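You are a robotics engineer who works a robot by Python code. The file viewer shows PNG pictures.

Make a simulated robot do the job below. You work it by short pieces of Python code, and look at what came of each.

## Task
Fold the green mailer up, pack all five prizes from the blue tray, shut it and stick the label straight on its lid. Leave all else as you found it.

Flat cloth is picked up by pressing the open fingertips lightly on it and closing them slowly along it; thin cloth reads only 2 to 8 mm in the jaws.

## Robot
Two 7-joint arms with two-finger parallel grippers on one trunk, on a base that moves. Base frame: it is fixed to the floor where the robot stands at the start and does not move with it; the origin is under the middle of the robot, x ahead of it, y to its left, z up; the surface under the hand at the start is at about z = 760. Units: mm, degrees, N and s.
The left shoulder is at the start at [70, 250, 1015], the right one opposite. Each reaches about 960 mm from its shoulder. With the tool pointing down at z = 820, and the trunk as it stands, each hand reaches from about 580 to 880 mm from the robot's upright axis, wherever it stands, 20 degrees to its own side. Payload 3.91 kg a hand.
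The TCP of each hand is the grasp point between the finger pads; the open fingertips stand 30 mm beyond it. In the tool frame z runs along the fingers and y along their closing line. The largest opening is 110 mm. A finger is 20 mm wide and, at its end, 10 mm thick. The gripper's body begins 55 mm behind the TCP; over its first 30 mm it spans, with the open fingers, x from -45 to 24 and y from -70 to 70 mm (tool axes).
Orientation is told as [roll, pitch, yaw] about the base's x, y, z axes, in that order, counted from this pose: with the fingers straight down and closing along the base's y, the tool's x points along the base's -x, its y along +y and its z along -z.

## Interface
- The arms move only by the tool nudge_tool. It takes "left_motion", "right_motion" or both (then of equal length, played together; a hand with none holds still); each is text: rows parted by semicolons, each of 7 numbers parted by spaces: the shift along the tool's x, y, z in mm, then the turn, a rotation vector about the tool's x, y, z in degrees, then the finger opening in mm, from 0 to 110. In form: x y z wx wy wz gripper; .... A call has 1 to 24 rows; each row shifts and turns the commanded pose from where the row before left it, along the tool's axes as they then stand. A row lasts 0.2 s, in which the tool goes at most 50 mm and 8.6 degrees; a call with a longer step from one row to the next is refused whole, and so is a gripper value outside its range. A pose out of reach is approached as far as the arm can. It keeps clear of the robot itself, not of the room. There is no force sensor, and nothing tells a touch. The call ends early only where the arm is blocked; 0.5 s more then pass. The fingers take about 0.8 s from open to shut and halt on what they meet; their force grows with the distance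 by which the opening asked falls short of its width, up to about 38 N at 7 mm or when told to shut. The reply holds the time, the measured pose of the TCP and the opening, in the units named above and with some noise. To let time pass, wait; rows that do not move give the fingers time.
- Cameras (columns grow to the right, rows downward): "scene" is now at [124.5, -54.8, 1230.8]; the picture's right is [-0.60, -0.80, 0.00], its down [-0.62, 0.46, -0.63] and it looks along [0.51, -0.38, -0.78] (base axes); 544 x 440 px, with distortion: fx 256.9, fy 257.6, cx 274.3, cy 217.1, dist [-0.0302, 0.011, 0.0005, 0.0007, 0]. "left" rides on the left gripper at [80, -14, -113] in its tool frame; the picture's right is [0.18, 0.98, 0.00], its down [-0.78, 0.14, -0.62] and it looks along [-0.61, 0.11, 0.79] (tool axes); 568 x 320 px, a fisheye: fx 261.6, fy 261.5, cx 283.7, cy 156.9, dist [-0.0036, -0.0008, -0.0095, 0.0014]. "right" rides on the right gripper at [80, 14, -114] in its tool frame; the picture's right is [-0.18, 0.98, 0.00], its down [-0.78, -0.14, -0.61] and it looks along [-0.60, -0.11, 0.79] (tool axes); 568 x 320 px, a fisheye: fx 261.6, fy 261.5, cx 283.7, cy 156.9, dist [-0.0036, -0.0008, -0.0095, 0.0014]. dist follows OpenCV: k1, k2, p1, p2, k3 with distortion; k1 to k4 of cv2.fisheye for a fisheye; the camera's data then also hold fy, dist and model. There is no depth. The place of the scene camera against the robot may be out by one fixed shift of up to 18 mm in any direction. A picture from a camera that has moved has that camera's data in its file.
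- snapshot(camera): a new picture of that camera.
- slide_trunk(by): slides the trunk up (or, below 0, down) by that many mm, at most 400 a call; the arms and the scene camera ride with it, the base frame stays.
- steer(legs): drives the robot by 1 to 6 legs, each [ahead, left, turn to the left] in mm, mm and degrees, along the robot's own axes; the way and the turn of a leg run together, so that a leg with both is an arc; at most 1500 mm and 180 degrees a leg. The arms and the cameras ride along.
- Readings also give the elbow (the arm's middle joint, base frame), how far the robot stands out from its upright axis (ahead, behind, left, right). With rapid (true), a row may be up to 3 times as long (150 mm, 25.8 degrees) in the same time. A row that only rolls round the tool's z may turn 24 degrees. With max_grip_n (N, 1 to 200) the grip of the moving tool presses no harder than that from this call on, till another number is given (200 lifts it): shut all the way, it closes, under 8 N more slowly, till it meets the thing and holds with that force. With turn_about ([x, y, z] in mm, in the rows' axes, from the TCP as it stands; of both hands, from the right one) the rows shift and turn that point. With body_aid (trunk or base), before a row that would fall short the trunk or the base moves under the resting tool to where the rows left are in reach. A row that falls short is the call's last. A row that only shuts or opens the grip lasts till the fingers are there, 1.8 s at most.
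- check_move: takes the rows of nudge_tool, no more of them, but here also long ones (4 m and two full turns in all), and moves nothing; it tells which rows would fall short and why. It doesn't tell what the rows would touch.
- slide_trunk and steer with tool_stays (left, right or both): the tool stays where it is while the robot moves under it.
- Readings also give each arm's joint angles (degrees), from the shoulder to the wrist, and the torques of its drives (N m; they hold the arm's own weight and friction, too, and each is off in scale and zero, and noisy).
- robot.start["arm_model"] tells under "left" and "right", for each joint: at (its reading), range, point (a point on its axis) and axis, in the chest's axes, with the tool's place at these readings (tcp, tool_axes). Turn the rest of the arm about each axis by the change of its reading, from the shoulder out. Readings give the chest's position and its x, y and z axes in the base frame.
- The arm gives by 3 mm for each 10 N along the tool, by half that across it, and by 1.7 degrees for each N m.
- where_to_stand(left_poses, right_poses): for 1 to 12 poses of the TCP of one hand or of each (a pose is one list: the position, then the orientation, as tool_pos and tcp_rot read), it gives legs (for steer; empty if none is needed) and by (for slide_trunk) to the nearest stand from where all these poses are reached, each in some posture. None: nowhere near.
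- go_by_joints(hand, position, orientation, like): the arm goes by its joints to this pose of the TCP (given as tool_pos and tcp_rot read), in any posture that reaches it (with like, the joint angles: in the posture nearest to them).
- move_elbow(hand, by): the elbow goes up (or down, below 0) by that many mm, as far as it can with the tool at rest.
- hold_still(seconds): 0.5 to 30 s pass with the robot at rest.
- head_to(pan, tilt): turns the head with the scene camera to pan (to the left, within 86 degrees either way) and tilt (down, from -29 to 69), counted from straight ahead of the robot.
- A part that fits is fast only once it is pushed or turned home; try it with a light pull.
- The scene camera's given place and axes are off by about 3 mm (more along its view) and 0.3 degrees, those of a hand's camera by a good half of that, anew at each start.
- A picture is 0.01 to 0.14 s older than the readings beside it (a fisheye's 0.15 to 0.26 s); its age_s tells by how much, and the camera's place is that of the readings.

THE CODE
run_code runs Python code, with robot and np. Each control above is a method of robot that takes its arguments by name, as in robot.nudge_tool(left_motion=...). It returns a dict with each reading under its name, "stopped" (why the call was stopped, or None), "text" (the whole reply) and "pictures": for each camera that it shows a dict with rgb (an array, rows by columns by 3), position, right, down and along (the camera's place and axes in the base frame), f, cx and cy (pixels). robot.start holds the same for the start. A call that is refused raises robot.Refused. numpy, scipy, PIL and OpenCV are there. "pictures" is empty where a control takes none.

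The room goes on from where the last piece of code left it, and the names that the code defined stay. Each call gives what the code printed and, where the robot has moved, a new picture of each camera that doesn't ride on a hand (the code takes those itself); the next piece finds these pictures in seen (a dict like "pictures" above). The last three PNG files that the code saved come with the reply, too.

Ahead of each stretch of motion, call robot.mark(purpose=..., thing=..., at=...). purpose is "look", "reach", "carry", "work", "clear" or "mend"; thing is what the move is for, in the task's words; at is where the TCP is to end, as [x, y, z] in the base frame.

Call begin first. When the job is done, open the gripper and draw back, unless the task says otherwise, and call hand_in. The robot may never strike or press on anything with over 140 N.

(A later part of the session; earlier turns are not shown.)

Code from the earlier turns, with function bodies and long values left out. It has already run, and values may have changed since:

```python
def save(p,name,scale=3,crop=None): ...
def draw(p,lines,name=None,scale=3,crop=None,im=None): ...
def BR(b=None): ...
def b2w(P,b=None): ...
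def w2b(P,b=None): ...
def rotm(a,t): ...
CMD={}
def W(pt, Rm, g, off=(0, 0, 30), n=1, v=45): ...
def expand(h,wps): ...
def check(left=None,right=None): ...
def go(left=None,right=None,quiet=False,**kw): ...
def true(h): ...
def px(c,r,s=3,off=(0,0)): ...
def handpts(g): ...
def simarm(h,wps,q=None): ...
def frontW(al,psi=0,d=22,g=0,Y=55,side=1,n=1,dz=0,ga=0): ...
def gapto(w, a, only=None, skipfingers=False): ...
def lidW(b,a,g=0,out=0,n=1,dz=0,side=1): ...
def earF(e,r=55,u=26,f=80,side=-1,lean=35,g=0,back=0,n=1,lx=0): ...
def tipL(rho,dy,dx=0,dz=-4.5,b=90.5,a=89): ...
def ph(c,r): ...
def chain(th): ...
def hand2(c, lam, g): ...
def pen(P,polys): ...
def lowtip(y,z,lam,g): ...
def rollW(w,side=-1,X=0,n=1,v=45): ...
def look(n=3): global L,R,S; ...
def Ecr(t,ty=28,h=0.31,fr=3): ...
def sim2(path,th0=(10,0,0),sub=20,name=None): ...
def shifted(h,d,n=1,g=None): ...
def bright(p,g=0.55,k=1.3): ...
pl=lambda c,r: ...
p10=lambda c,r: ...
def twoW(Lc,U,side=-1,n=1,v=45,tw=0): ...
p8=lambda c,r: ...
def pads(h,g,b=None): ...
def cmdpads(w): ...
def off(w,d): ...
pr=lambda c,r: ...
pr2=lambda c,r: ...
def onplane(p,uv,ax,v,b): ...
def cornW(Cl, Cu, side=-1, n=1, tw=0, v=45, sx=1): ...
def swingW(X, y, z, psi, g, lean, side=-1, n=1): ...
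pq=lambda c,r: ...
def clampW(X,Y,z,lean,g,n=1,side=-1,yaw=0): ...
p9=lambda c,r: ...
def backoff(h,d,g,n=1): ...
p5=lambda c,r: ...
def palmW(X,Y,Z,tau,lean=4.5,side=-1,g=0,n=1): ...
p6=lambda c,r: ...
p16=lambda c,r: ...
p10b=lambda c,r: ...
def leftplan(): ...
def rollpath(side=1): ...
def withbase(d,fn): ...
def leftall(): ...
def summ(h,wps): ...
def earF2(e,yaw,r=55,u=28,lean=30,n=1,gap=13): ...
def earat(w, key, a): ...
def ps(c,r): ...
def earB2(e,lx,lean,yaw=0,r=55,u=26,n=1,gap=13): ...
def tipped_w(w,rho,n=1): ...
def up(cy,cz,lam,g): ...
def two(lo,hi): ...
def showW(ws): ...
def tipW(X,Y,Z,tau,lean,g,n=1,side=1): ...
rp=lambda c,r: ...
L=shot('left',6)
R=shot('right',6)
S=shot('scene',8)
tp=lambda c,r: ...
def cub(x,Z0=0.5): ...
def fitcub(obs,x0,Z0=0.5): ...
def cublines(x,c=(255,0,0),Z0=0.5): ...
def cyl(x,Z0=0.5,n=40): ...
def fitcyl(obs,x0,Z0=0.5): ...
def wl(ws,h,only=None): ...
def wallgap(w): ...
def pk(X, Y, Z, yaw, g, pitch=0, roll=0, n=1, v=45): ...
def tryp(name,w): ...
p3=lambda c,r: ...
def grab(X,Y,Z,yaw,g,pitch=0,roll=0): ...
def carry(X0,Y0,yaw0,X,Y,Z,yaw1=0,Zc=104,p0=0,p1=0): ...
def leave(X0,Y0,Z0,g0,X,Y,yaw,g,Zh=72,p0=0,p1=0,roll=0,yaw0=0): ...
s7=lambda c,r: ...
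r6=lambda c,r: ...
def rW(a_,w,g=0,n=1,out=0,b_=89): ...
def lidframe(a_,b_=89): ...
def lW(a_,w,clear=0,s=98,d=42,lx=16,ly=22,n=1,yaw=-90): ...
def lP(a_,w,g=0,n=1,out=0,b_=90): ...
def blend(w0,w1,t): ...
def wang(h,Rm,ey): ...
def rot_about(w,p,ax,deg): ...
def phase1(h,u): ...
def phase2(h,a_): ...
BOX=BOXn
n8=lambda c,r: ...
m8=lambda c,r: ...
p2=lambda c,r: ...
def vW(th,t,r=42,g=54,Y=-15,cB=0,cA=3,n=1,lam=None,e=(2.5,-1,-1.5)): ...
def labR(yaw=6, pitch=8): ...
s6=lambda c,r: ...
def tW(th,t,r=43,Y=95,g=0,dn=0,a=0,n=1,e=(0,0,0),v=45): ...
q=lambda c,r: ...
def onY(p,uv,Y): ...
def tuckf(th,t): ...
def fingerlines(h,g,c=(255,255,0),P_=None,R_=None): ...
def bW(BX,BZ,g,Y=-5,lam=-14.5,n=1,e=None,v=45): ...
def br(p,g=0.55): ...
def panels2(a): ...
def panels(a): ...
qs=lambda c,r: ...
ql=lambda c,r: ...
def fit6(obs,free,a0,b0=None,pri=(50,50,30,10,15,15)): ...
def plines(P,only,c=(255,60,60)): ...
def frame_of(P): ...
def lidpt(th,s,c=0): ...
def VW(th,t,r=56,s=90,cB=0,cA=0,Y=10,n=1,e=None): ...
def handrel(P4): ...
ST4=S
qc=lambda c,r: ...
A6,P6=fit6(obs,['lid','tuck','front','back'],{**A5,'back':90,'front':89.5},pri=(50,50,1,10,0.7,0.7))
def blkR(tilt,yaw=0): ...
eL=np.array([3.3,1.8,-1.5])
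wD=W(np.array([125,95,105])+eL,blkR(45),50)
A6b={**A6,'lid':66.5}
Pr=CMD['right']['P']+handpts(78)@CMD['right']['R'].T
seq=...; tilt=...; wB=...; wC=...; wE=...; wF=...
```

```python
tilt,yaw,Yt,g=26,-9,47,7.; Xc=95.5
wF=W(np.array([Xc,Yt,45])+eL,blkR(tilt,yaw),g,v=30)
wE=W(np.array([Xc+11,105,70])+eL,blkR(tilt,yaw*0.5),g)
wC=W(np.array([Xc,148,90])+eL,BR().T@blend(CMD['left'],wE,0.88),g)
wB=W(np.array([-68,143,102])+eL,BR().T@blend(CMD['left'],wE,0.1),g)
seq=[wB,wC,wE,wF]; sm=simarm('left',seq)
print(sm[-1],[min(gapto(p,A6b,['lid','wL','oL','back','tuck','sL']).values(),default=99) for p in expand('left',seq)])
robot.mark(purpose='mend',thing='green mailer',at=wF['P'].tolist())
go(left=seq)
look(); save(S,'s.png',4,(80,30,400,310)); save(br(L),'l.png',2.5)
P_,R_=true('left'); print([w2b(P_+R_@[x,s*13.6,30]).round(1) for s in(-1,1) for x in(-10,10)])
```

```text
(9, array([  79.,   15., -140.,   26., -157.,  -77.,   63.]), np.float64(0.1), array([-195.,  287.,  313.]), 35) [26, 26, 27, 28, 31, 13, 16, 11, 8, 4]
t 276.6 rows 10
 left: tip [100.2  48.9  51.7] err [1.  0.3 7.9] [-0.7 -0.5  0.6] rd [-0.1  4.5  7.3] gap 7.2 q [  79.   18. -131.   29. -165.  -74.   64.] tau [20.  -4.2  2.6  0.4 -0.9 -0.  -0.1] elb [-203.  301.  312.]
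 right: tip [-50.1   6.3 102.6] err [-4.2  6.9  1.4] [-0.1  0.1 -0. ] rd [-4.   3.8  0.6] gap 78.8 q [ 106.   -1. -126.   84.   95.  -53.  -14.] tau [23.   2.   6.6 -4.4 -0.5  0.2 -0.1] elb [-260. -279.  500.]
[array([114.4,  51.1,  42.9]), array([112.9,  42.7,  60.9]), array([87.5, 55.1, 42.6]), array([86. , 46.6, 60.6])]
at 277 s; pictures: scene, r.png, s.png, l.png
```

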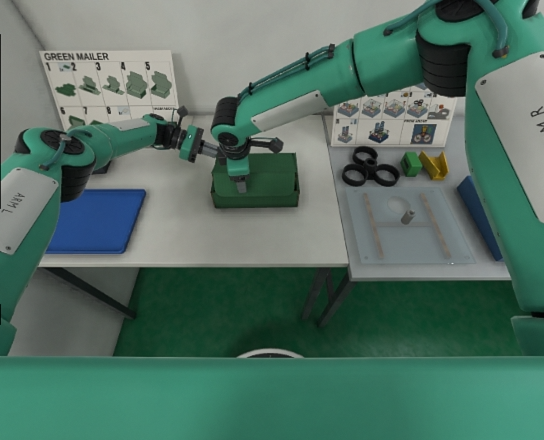

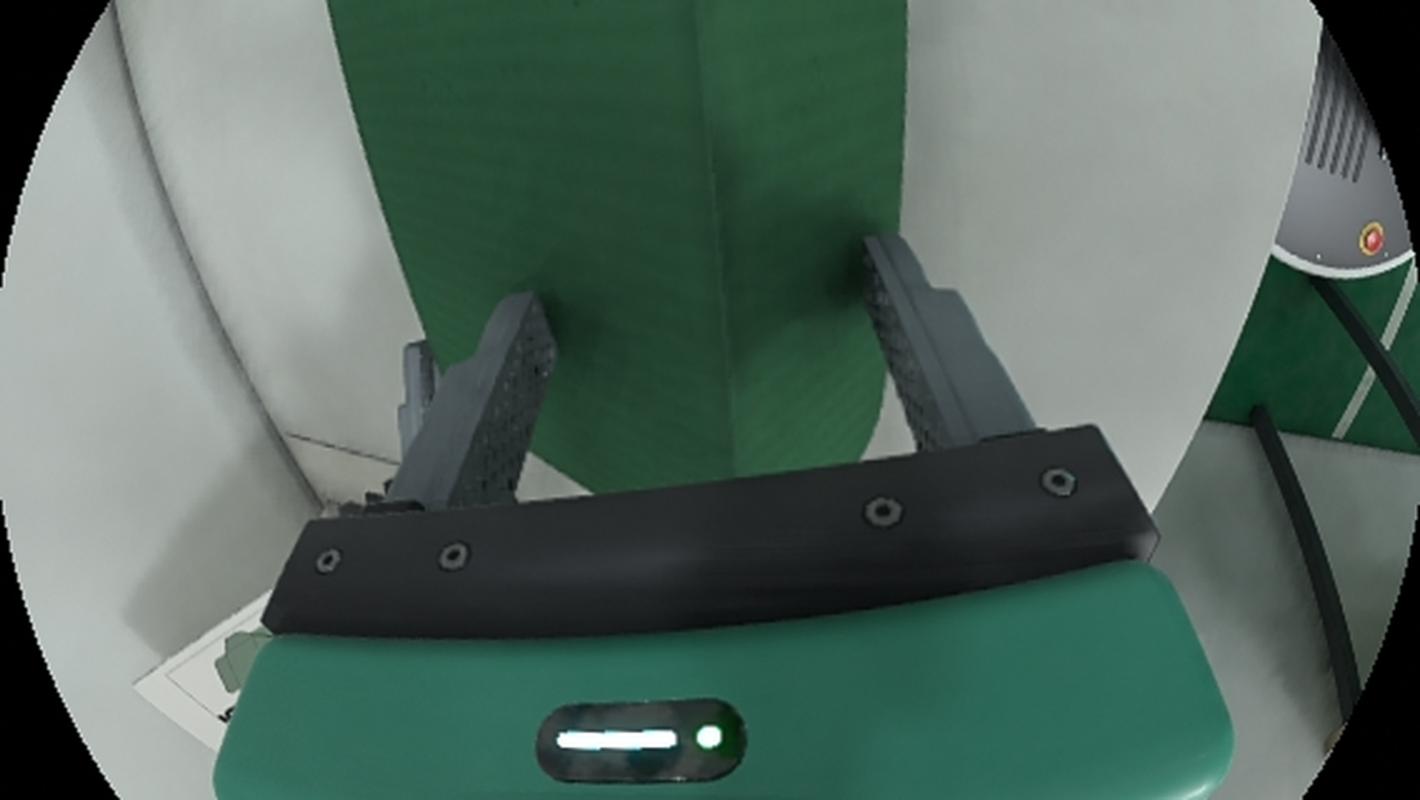

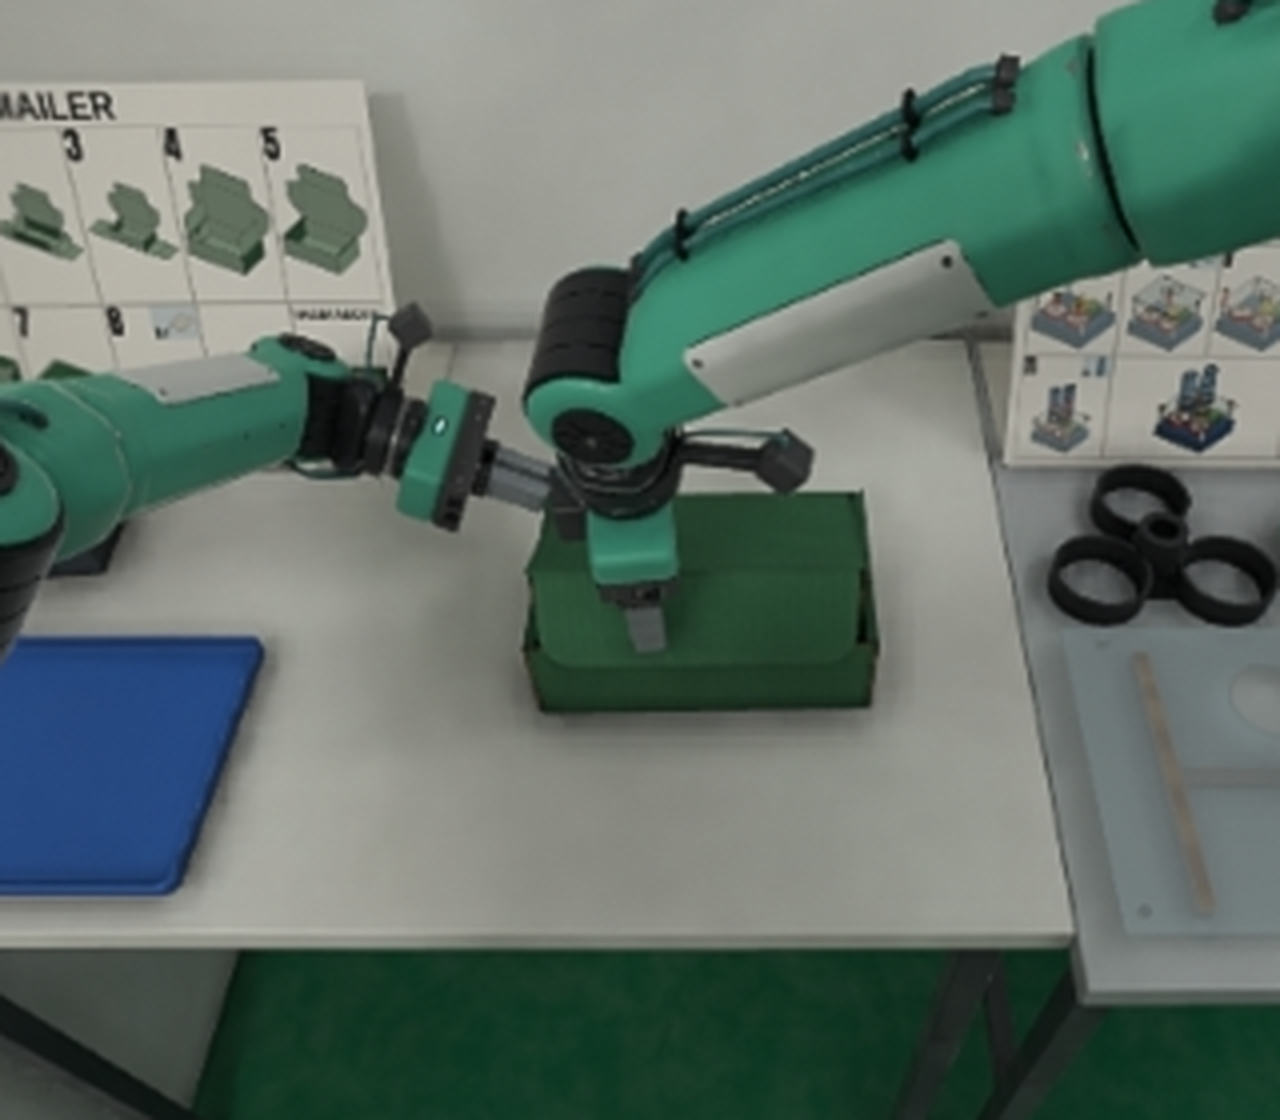

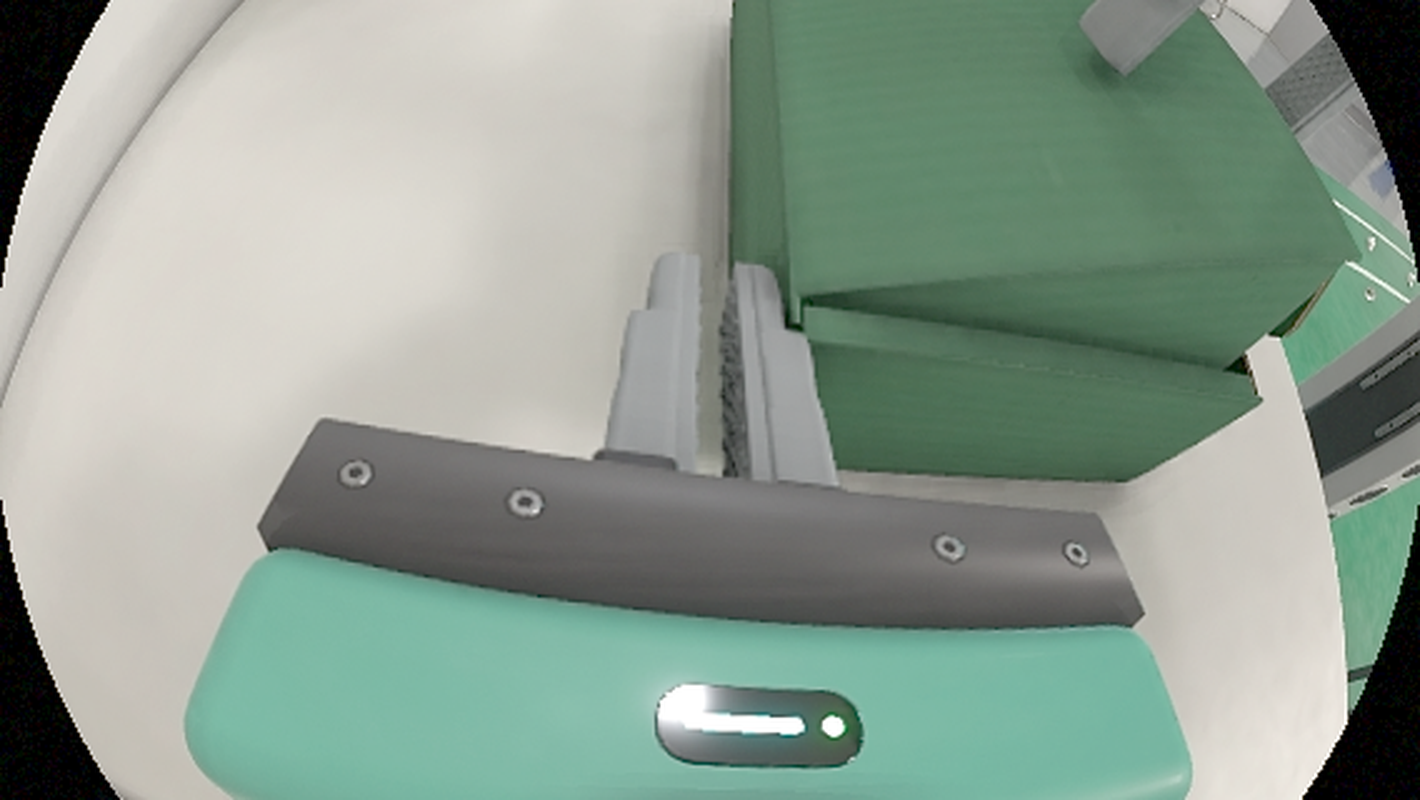

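```python
LT6=L; ST6=S; RT6=R
save(br(S),'b.png',10,(180,140,320,230)); save(br(L),'a.png',5,(260,0,568,210))
```

```text
at 277 s; pictures: b.png, a.png
```

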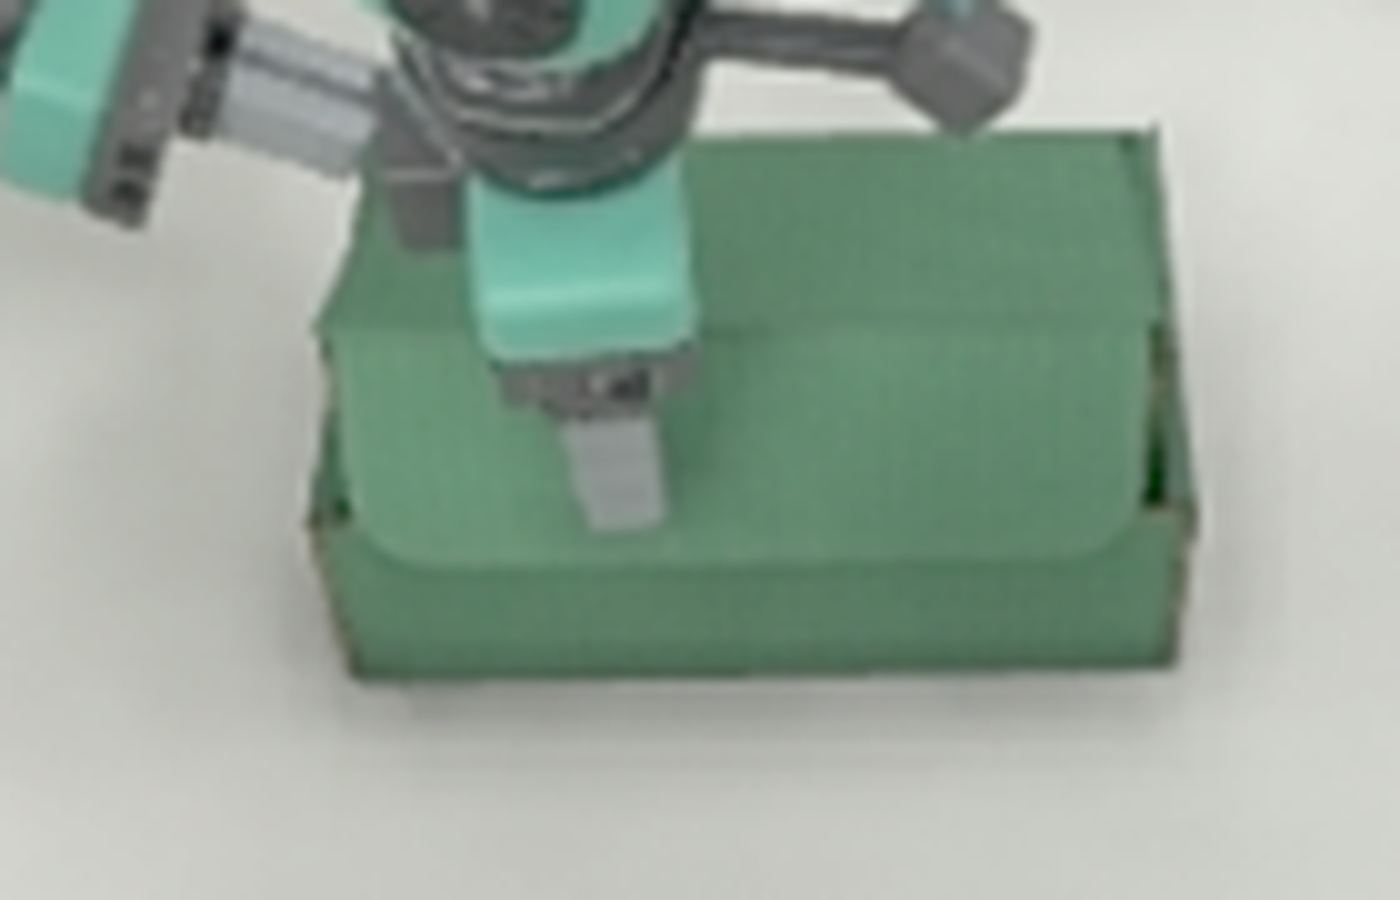

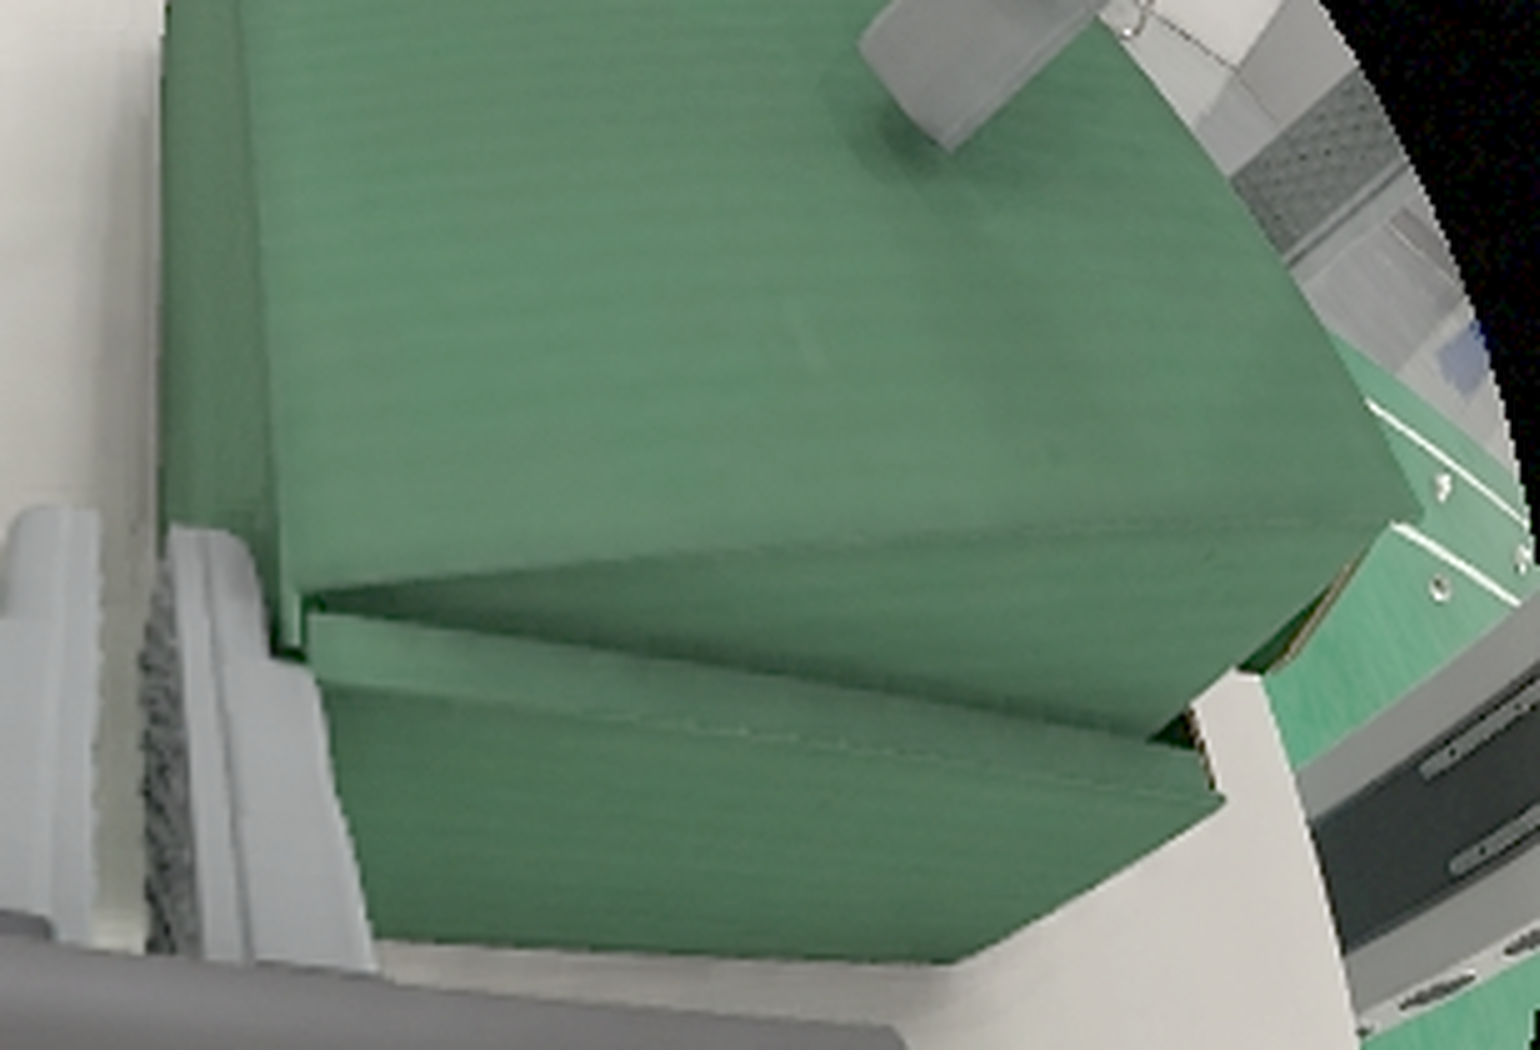

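```python
qs2=lambda c,r: px(c,r,10,(180,140)); ql2=lambda c,r: px(c,r,5,(260,0))
obs=[(S,'base',3,qs2(355,682)),(S,'base',0,qs2(1176,664)),(S,'oR',2,qs2(1156,124)),(S,'oR',3,qs2(1198,510)),(S,'oL',3,qs2(307,520)),
     (S,'lid',2,qs2(313,329)),(S,'lid',1,qs2(1170,318)),(S,'tuck',(3,4),qs2(450,570)),(S,'tuck',(3,4),qs2(1030,558)),
     (L,'lid',2,ql2(1422,515)),(L,'lid',3,ql2(300,592)),(L,'lid',(0,3),ql2(245,40)),(L,'lid',(1,2),ql2(1150,70)),(L,'base',3,ql2(957,963)),(L,'oL',(0,1),ql2(400,942)),(L,'oL',3,ql2(1225,799)),(L,'oL',(2,3),ql2(340,686)),(L,'base',(1,2),ql2(160,200)),
     (L,'tuck',(6,7),ql2(1320,614)),
     (R,'lid',(1,2),ph(700,60)),(R,'lid',(1,2),ph(731,400)),(R,'lid',(0,3),ph(338,50)),(R,'lid',(0,3),ph(415,310)),(R,'tuck',(3,4),ph(907,100))]
A7,P7=fit6(obs,['lid','tuck','front','back'],{**A6,'back':90,'front':89.5},pri=(50,80,2,10,1.5,1.5))
for n in['base','lid','tuck','front']: print(n,w2b(P7[n]).round(1).tolist())
handrel(P7)
c0=P7['base'].mean(0); d=P7['base'][3]-P7['base'][0]
B7={'o':np.array([c0[0],c0[1],762.84]),'yaw':np.degrees(np.arctan2(-d[0],d[1]))}; print(B7)
P_,R_=true('left'); print('tip',[w2b(P_+R_@[x,s*13.6,30],B7).round(1) for s in(-1,1) for x in(-10,10)]); print('step',[w2b(P_+R_@[x,s*18.3,5],B7).round(1) for s in(-1,1) for x in(-10,10)])
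print(pads('right',78.3,B7))
draw(br(L),plines(P7,['lid','tuck','wL','back','oL']),'a.png',5,(260,0,568,210))
```

```text
{'lid': 66.5, 'tuck': 83.1, 'front': 89.5, 'back': 91.2, 'dx': -2.1, 'dy': -40.1, 'dz': -1.2, 'yaw': -5.0, 'pitch': 0.2, 'roll': 0.4} res [ 0.3 -0.3 -0.3 -0.2 -0.4 -0.2  0.2 -0.5  0.2  0.2  0.4  0.4  0.2  0.1 -0.   0.   0.9 -0.7 -0.5 -0.8  0.5 -1.6 -0.5 -0.5 -0.4  0.6  0.5 -0.6  0.3 -1.2 -0.3
  0.5 -0.3  1.  -0.3]
base [[-91.6, -155.7, -1.7], [65.8, -169.5, -2.4], [87.3, 75.6, -0.7], [-70.1, 89.4, -0.1]]
lid [[65.5, -158.9, 71.2], [-78.5, -146.7, 131.2], [-58.9, 76.5, 132.7], [85.1, 64.2, 72.7]]
tuck [[-78.1, -141.7, 131.2], [-102.9, -138.2, 86.8], [-107.8, -132.7, 77.3], [-109.1, -121.5, 73.4], [-93.3, 57.8, 74.6], [-90.2, 68.5, 78.6], [-84.3, 73.0, 88.2], [-59.3, 71.5, 132.7]]
front [[-91.3, -152.7, -1.7], [-91.7, -153.1, 70.3], [-70.7, 85.9, 71.9], [-70.3, 86.4, -0.1]]
left mid r,Y,n [  -0.9  102.1 -184.6]
left mid r,Y,n [ -16.3   93.7 -175.1]
B r,Y,n [46.4 39.2  0.1] [-88.    6.3  91.8]  A s,n [100.7   2.8] [-12.2   6.2 113.4]
{'o': array([ 491.49, -388.95,  762.84]), 'yaw': np.float64(-2.1248966726368903)}
tip [array([108.1, 101. ,  42.9]), array([107.4,  92.5,  60.9]), array([ 81. , 102.6,  42.6]), array([80.2, 94.1, 60.6])]
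step [array([114. , 123.3,  53.6]), array([113.3, 114.8,  71.7]), array([ 77.4, 125.4,  53.2]), array([ 76.7, 116.9,  71.3])]
[array([-15.2,  55.2, 113.3]), array([-13.5,  35.3, 113.4]), array([-90.2,  48.6,  91.9]), array([-88.5,  28.7,  91.9])]
at 277 s; pictures: a.png
```

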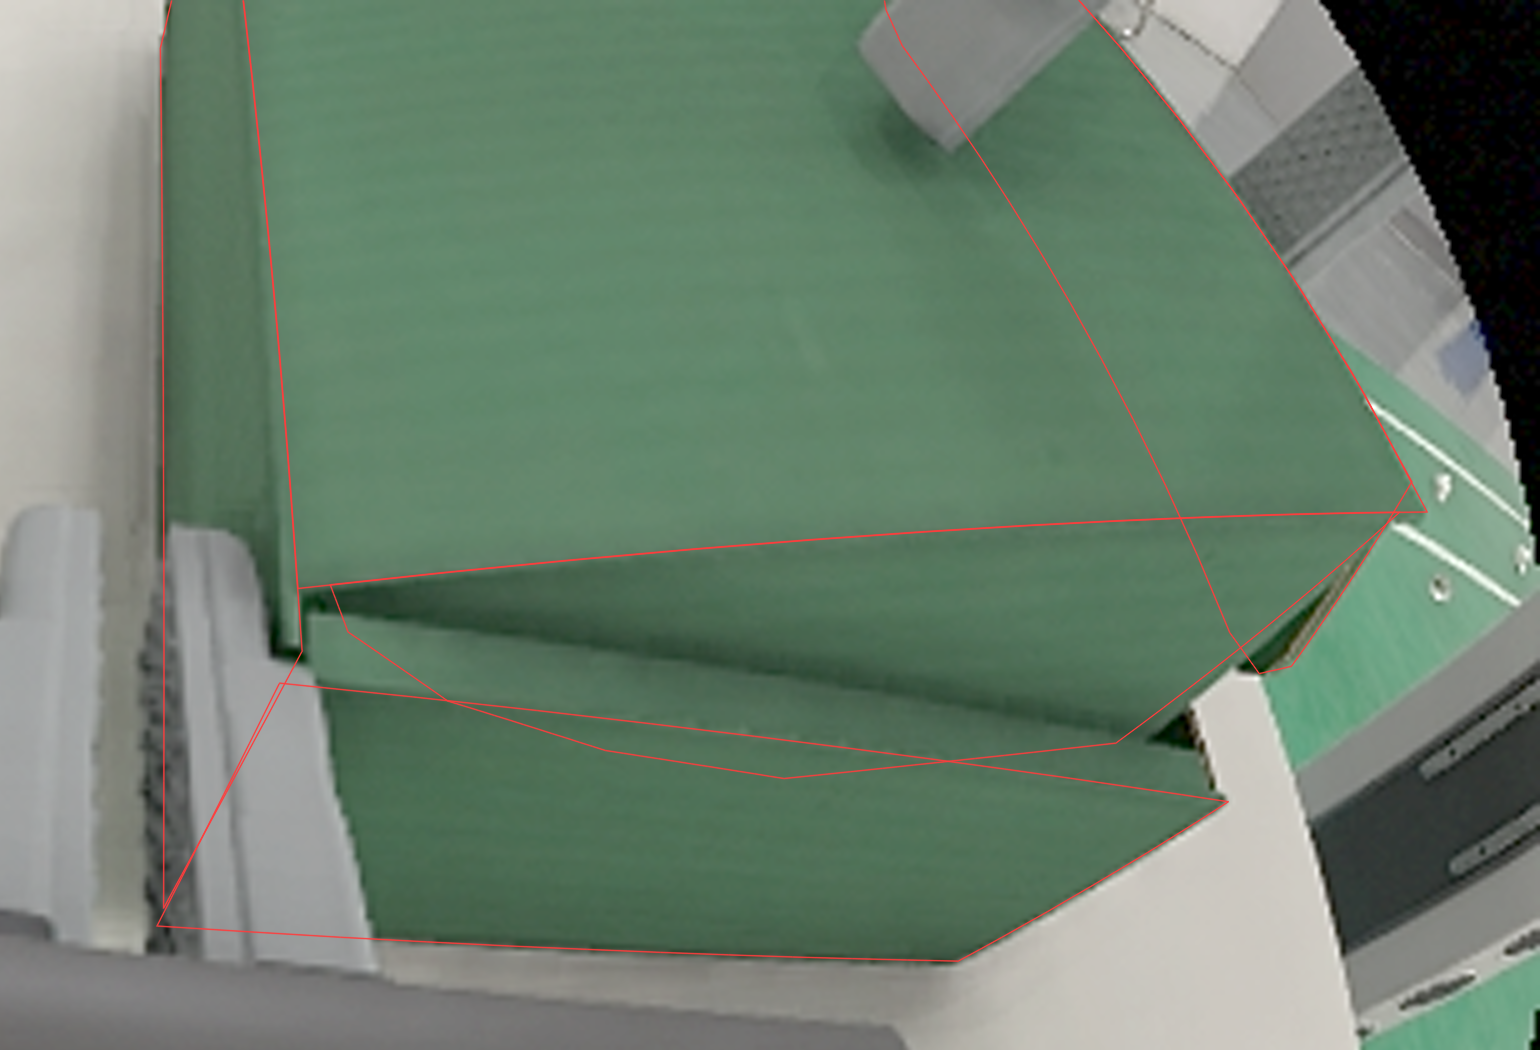

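```python
BOX['o']=B7['o'].copy(); BOX['yaw']=B7['yaw']
P_,R_=true('right'); eR=-(P_-CMD['right']['P'])@BR(); print('eR',eR.round(1))
eR=eR+[0,0,1.0]
rw=[VW(24.5,86.5,r=46.4,s=100,cA=3,Y=39.5),VW(26.5,89.5,r=46.4,s=100,cA=3,Y=40),VW(28.5,93,r=46.4,s=100,cA=3,Y=40.5)]
showW([dict(CMD['right'],n=0)]+rw)
for w in rw: print(cmdpads(w)[0]-eR,cmdpads(w)[2]-eR)
```

```text
eR [ 4.8 -6.5 -1.4]
 tip [-47.   35.5 101.3] z [ 0.27  0.02 -0.96] x [ 0.09 -1.   -0.  ] g 78.4 n 0
 tip [-42.2  33.  107.5] z [ 0.26 -0.   -0.96] x [-0. -1. -0.] g 78.7 n 1
 tip [-39.8  33.5 111.3] z [ 0.25  0.   -0.97] x [-0. -1. -0.] g 76.9 n 1
 tip [-37.1  34.  114.9] z [ 0.24  0.   -0.97] x [-0. -1. -0.] g 74.8 n 1
[ -8.98  49.49 118.15] [-84.88  49.49  97.45]
[ -7.38  49.99 121.25] [-81.78  49.99 101.95]
[ -5.58  50.49 124.35] [-78.18  50.49 106.25]
at 277 s; pictures: none, as the robot has not moved
```

```python
def Bp(th,t,r=46.4,cB=0):
    K_,et,nt=tuckf(th,t); return (K_+r*et+(1.1+cB)*nt)[[0,2]]
G=CMD['right']['g']
rw=[bW(*Bp(th,t),G,Y=Y,lam=lam) for th,t,Y,lam in[(24,86.5,39,-15.3),(26.3,89.5,39.5,-14.7),(28.5,93,40,-14)]]
robot.mark(purpose='work',thing='tuck flap of the green mailer',at=rw[-1]['P'].tolist())
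go(right=rw)
look(); save(br(S),'s.png',10,(180,140,320,230)); save(br(L),'l.png',5,(260,0,568,210))
```

```text
t 277.7 rows 3
 left: tip [93.9 96.9 51.1] err [ 0.7 -0.3  7.4] [-0.5 -0.7  0.5] rd [-0.7  2.9  6.1] gap 7.3 q [  79.   18. -131.   29. -165.  -74.   63.] tau [23.4 -3.   3.7 -0.4 -0.2 -0.7 -0.2] elb [-228.  325.  316.]
 right: tip [-41.2  38.1 116.7] err [-5.5  4.5  1.3] [0.3 0.6 0.2] rd [-4.3  2.8  1.3] gap 79.2 q [ 106.   -1. -124.   80.  100.  -56.  -14.] tau [23.6  1.9  7.2 -4.7 -0.8  0.5  0. ] elb [-236. -260.  502.]
at 278 s; pictures: scene, r.png, s.png, l.png
```

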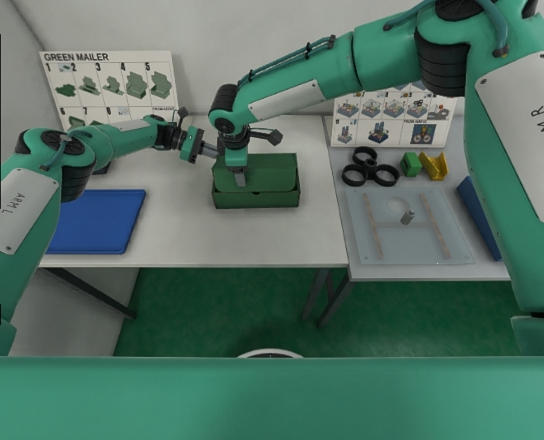

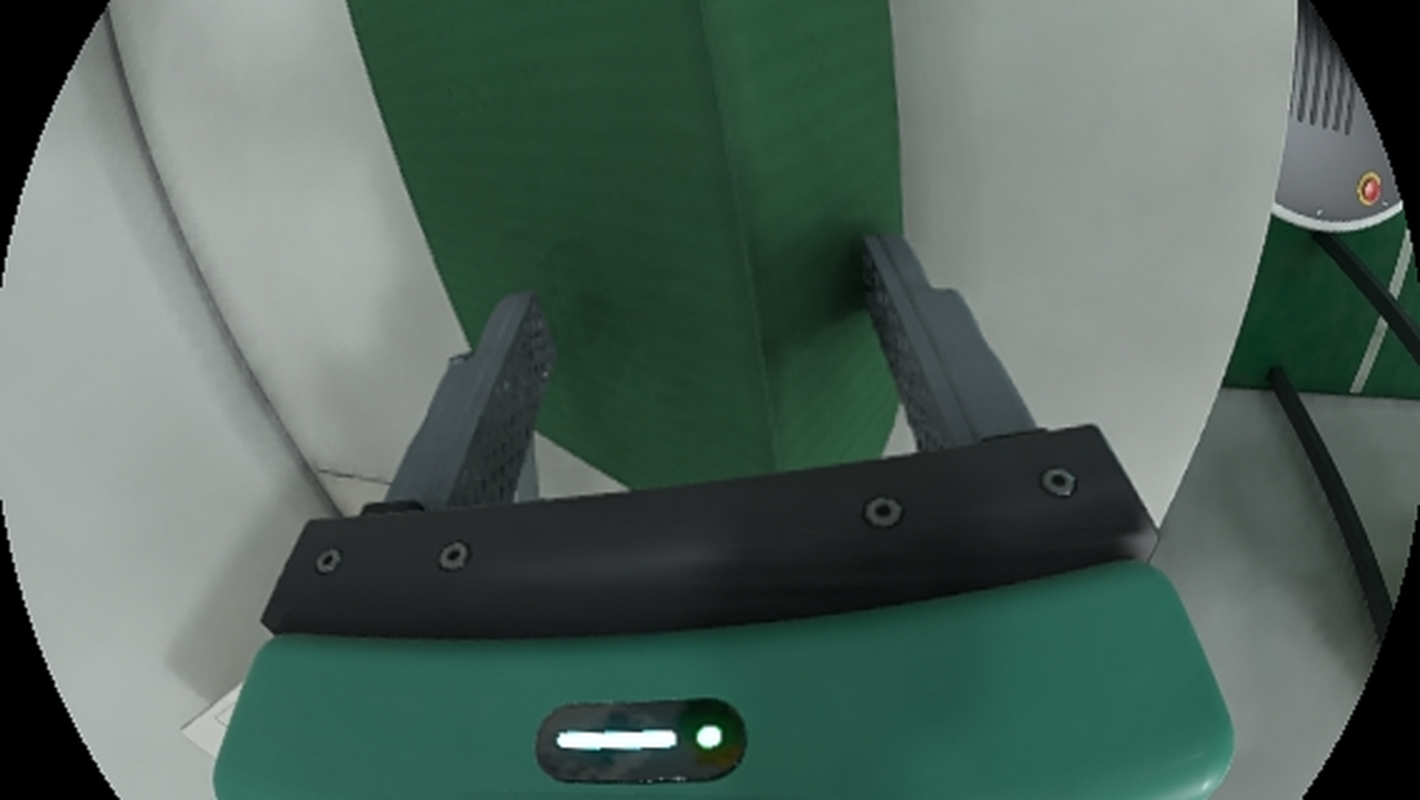

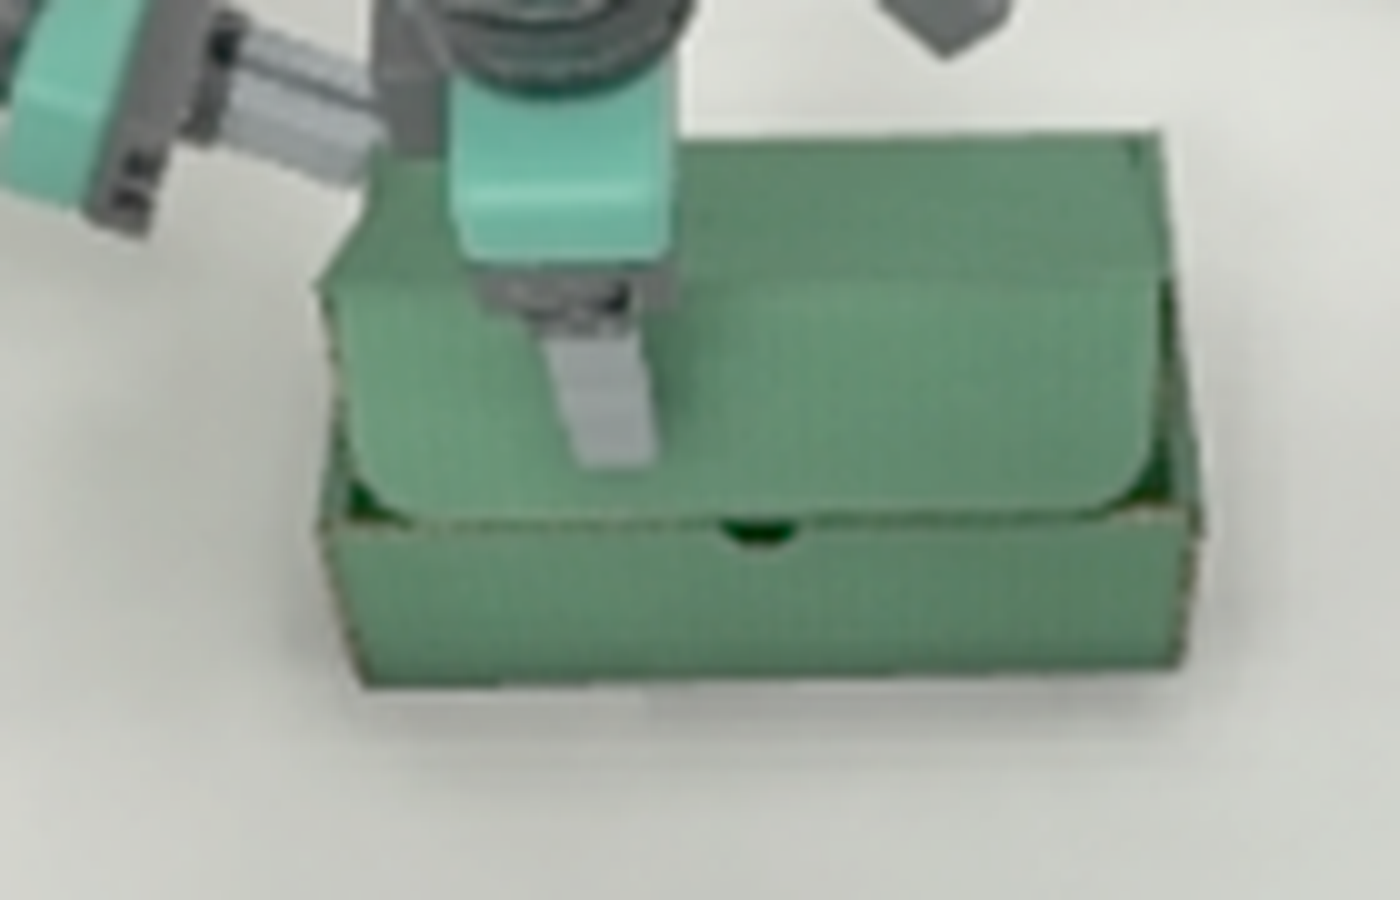

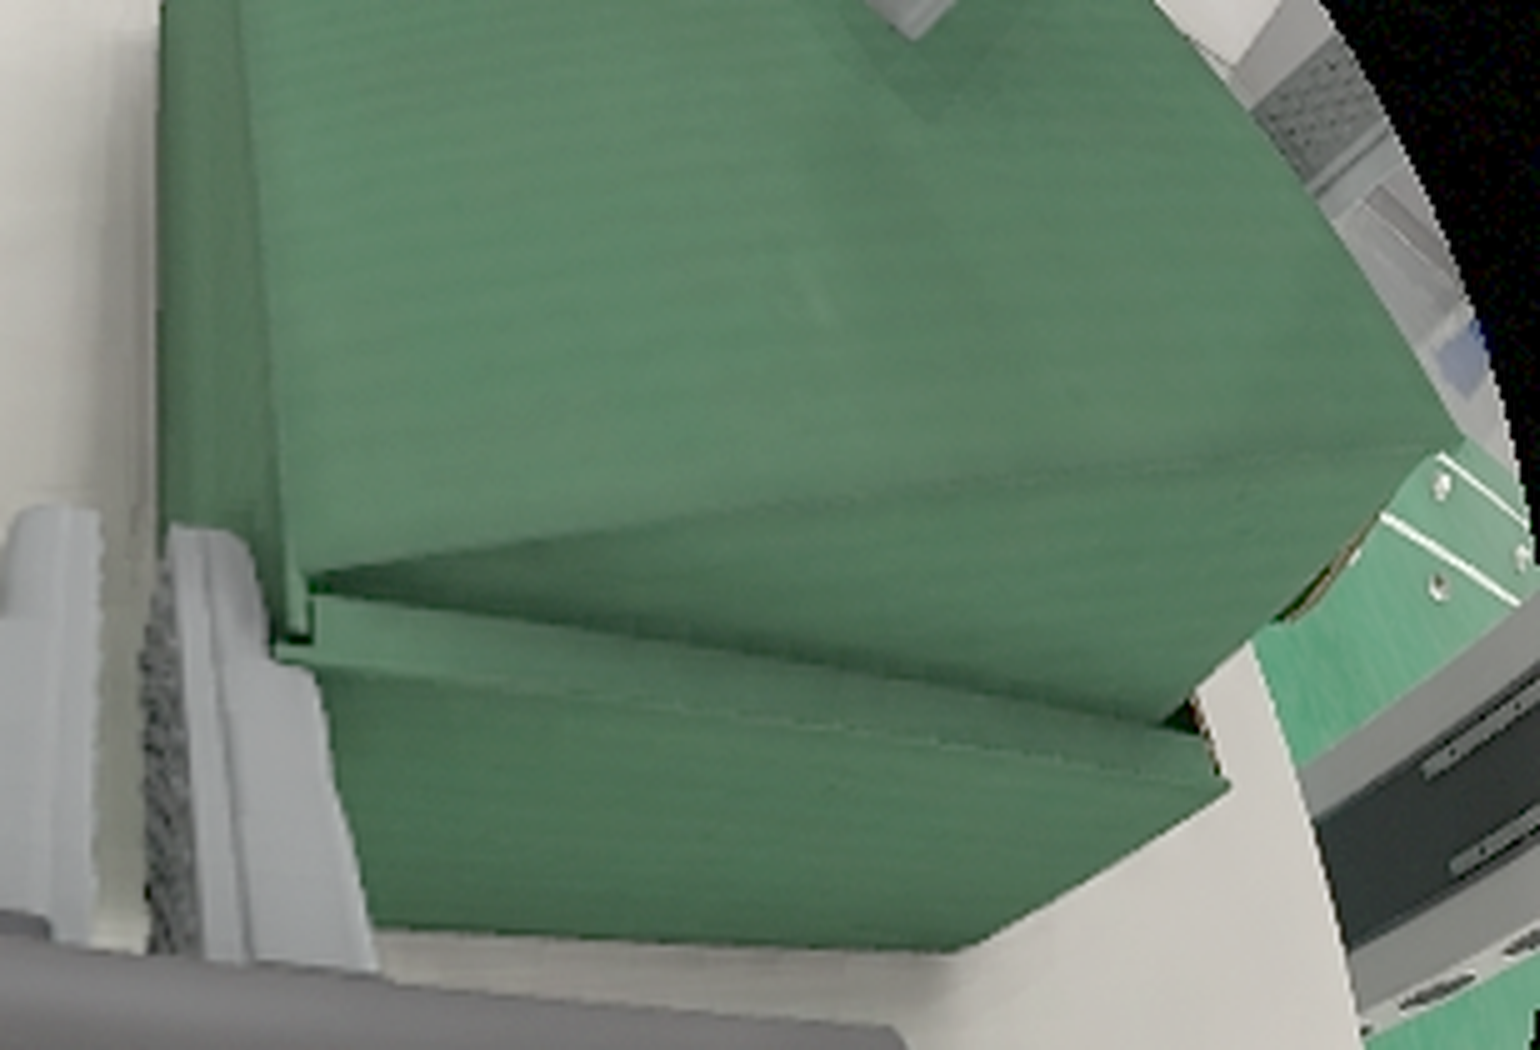

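```python
LT7=L; ST7=S; RT7=R
obs=[(S,'base',3,qs2(364,690)),(S,'base',0,qs2(1180,666)),(S,'oR',2,qs2(1160,128)),(S,'oR',3,qs2(1205,512)),(S,'oL',3,qs2(316,526)),
     (S,'lid',2,qs2(315,286)),(S,'lid',1,qs2(1178,270)),(S,'tuck',(3,4),qs2(470,520)),(S,'tuck',(3,4),qs2(1030,510)),
     (L,'lid',2,ql2(1464,437)),(L,'lid',3,ql2(304,572)),(L,'lid',(0,3),ql2(243,40)),(L,'lid',(1,2),ql2(1210,62)),(L,'base',3,ql2(958,951)),(L,'oL',(0,1),ql2(400,929)),(L,'oL',3,ql2(1231,786)),(L,'oL',2,ql2(280,660)),(L,'base',(1,2),ql2(158,200)),
     (L,'tuck',(6,7),ql2(1335,568)),
     (R,'lid',(1,2),ph(710,60)),(R,'lid',(1,2),ph(768,400)),(R,'lid',(0,3),ph(361,50)),(R,'lid',(0,3),ph(455,310)),(R,'tuck',(3,4),ph(895,100))]
A8,P8=fit6(obs,['lid','tuck','front','back'],{**A7,'lid':62,'tuck':92},pri=(50,80,2,10,1.5,1.5))
for n in['base','lid','tuck','front']: print(n,w2b(P8[n]).round(1).tolist())
handrel(P8)
```

```text
{'lid': 61.5, 'tuck': 91.4, 'front': 89.5, 'back': 91.3, 'dx': 0.1, 'dy': -2.1, 'dz': -1.0, 'yaw': 0.1, 'pitch': 0.2, 'roll': 0.5} res [ 0.  -0.7 -0.1 -0.1 -0.4 -0.3  0.1 -0.3  0.1  0.   0.4  0.4  0.3  0.6  0.4  0.3  0.3 -1.  -0.9 -0.2  0.9 -0.3 -0.2 -0.6 -0.3 -0.2 -0.   0.1  1.   0.3 -1.
  0.3  0.1 -0.4  0.1 -0.3]
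base [[-78.6, -125.2, -1.9], [79.4, -124.9, -2.4], [78.9, 121.1, -0.2], [-79.1, 120.8, 0.4]]
lid [[78.0, -114.6, 71.2], [-61.0, -115.5, 143.2], [-61.4, 108.5, 145.2], [77.5, 109.4, 73.2]]
tuck [[-61.0, -110.5, 143.2], [-83.4, -109.1, 97.4], [-88.2, -104.0, 87.5], [-90.2, -93.0, 83.6], [-90.5, 87.0, 85.2], [-88.6, 98.0, 89.3], [-83.8, 102.9, 99.3], [-61.4, 103.5, 145.1]]
front [[-78.6, -122.2, -1.8], [-79.0, -122.9, 70.2], [-79.5, 117.1, 72.3], [-79.1, 117.8, 0.3]]
left mid r,Y,n [  24.4  103.5 -185.1]
left mid r,Y,n [   8.5   95.1 -176.5]
B r,Y,n [41.4 41.2  0.4] [-79.8  38.  107.5]  A s,n [95.8 10.3] [ -2.7  38.3 125.8]
at 278 s; pictures: none, as the robot has not moved
```

```python
HX,HZ=78.0,72.3
eR=np.array([5.6,-4.5,-1.3])
rw=[bW(*Bp(th,t,41.4),G,Y=Y,lam=lam) for th,t,Y,lam in[(27.4,97,38.3,-14),(27.2,102.5,38.6,-14),(27,108,39,-14)]]
showW([dict(CMD['right'],n=0)]+rw)
robot.mark(purpose='work',thing='tuck flap of the green mailer',at=rw[-1]['P'].tolist())
go(right=rw)
look(); save(br(S),'s.png',10,(180,140,320,230)); save(br(L),'l.png',5,(260,0,568,210))
```

```text
tip [-35.4  33.5 115.4] z [ 0.24 -0.   -0.97] x [-0. -1. -0.] g 78.4 n 0
 tip [-32.8  33.8 114.1] z [ 0.24 -0.   -0.97] x [-0. -1. -0.] g 78.4 n 1
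 tip [-29.1  34.1 112.3] z [ 0.24 -0.   -0.97] x [-0. -1. -0.] g 78.4 n 1
 tip [-25.4  34.5 110.8] z [ 0.24 -0.   -0.97] x [-0. -1. -0.] g 78.4 n 1
t 278.8 rows 3
 left: tip [93.9 96.9 51. ] err [ 0.7 -0.3  7.3] [-0.5 -0.7  0.6] rd [-0.7  2.9  6. ] gap 7.3 q [  79.   18. -131.   29. -165.  -74.   63.] tau [21.4 -3.7  2.9  0.3 -0.5 -0.6  0. ] elb [-229.  320.  318.]
 right: tip [-29.2  38.4 112.8] err [-3.4  3.8  2. ] [0.1 0.7 0.2] rd [-3.   1.7  1.4] gap 79.2 q [ 105.   -1. -124.   78.  100.  -56.  -16.] tau [23.9  1.2  7.7 -4.9 -0.6  0.7  0. ] elb [-236. -255.  496.]
at 279 s; pictures: scene, r.png, s.png, l.png
```

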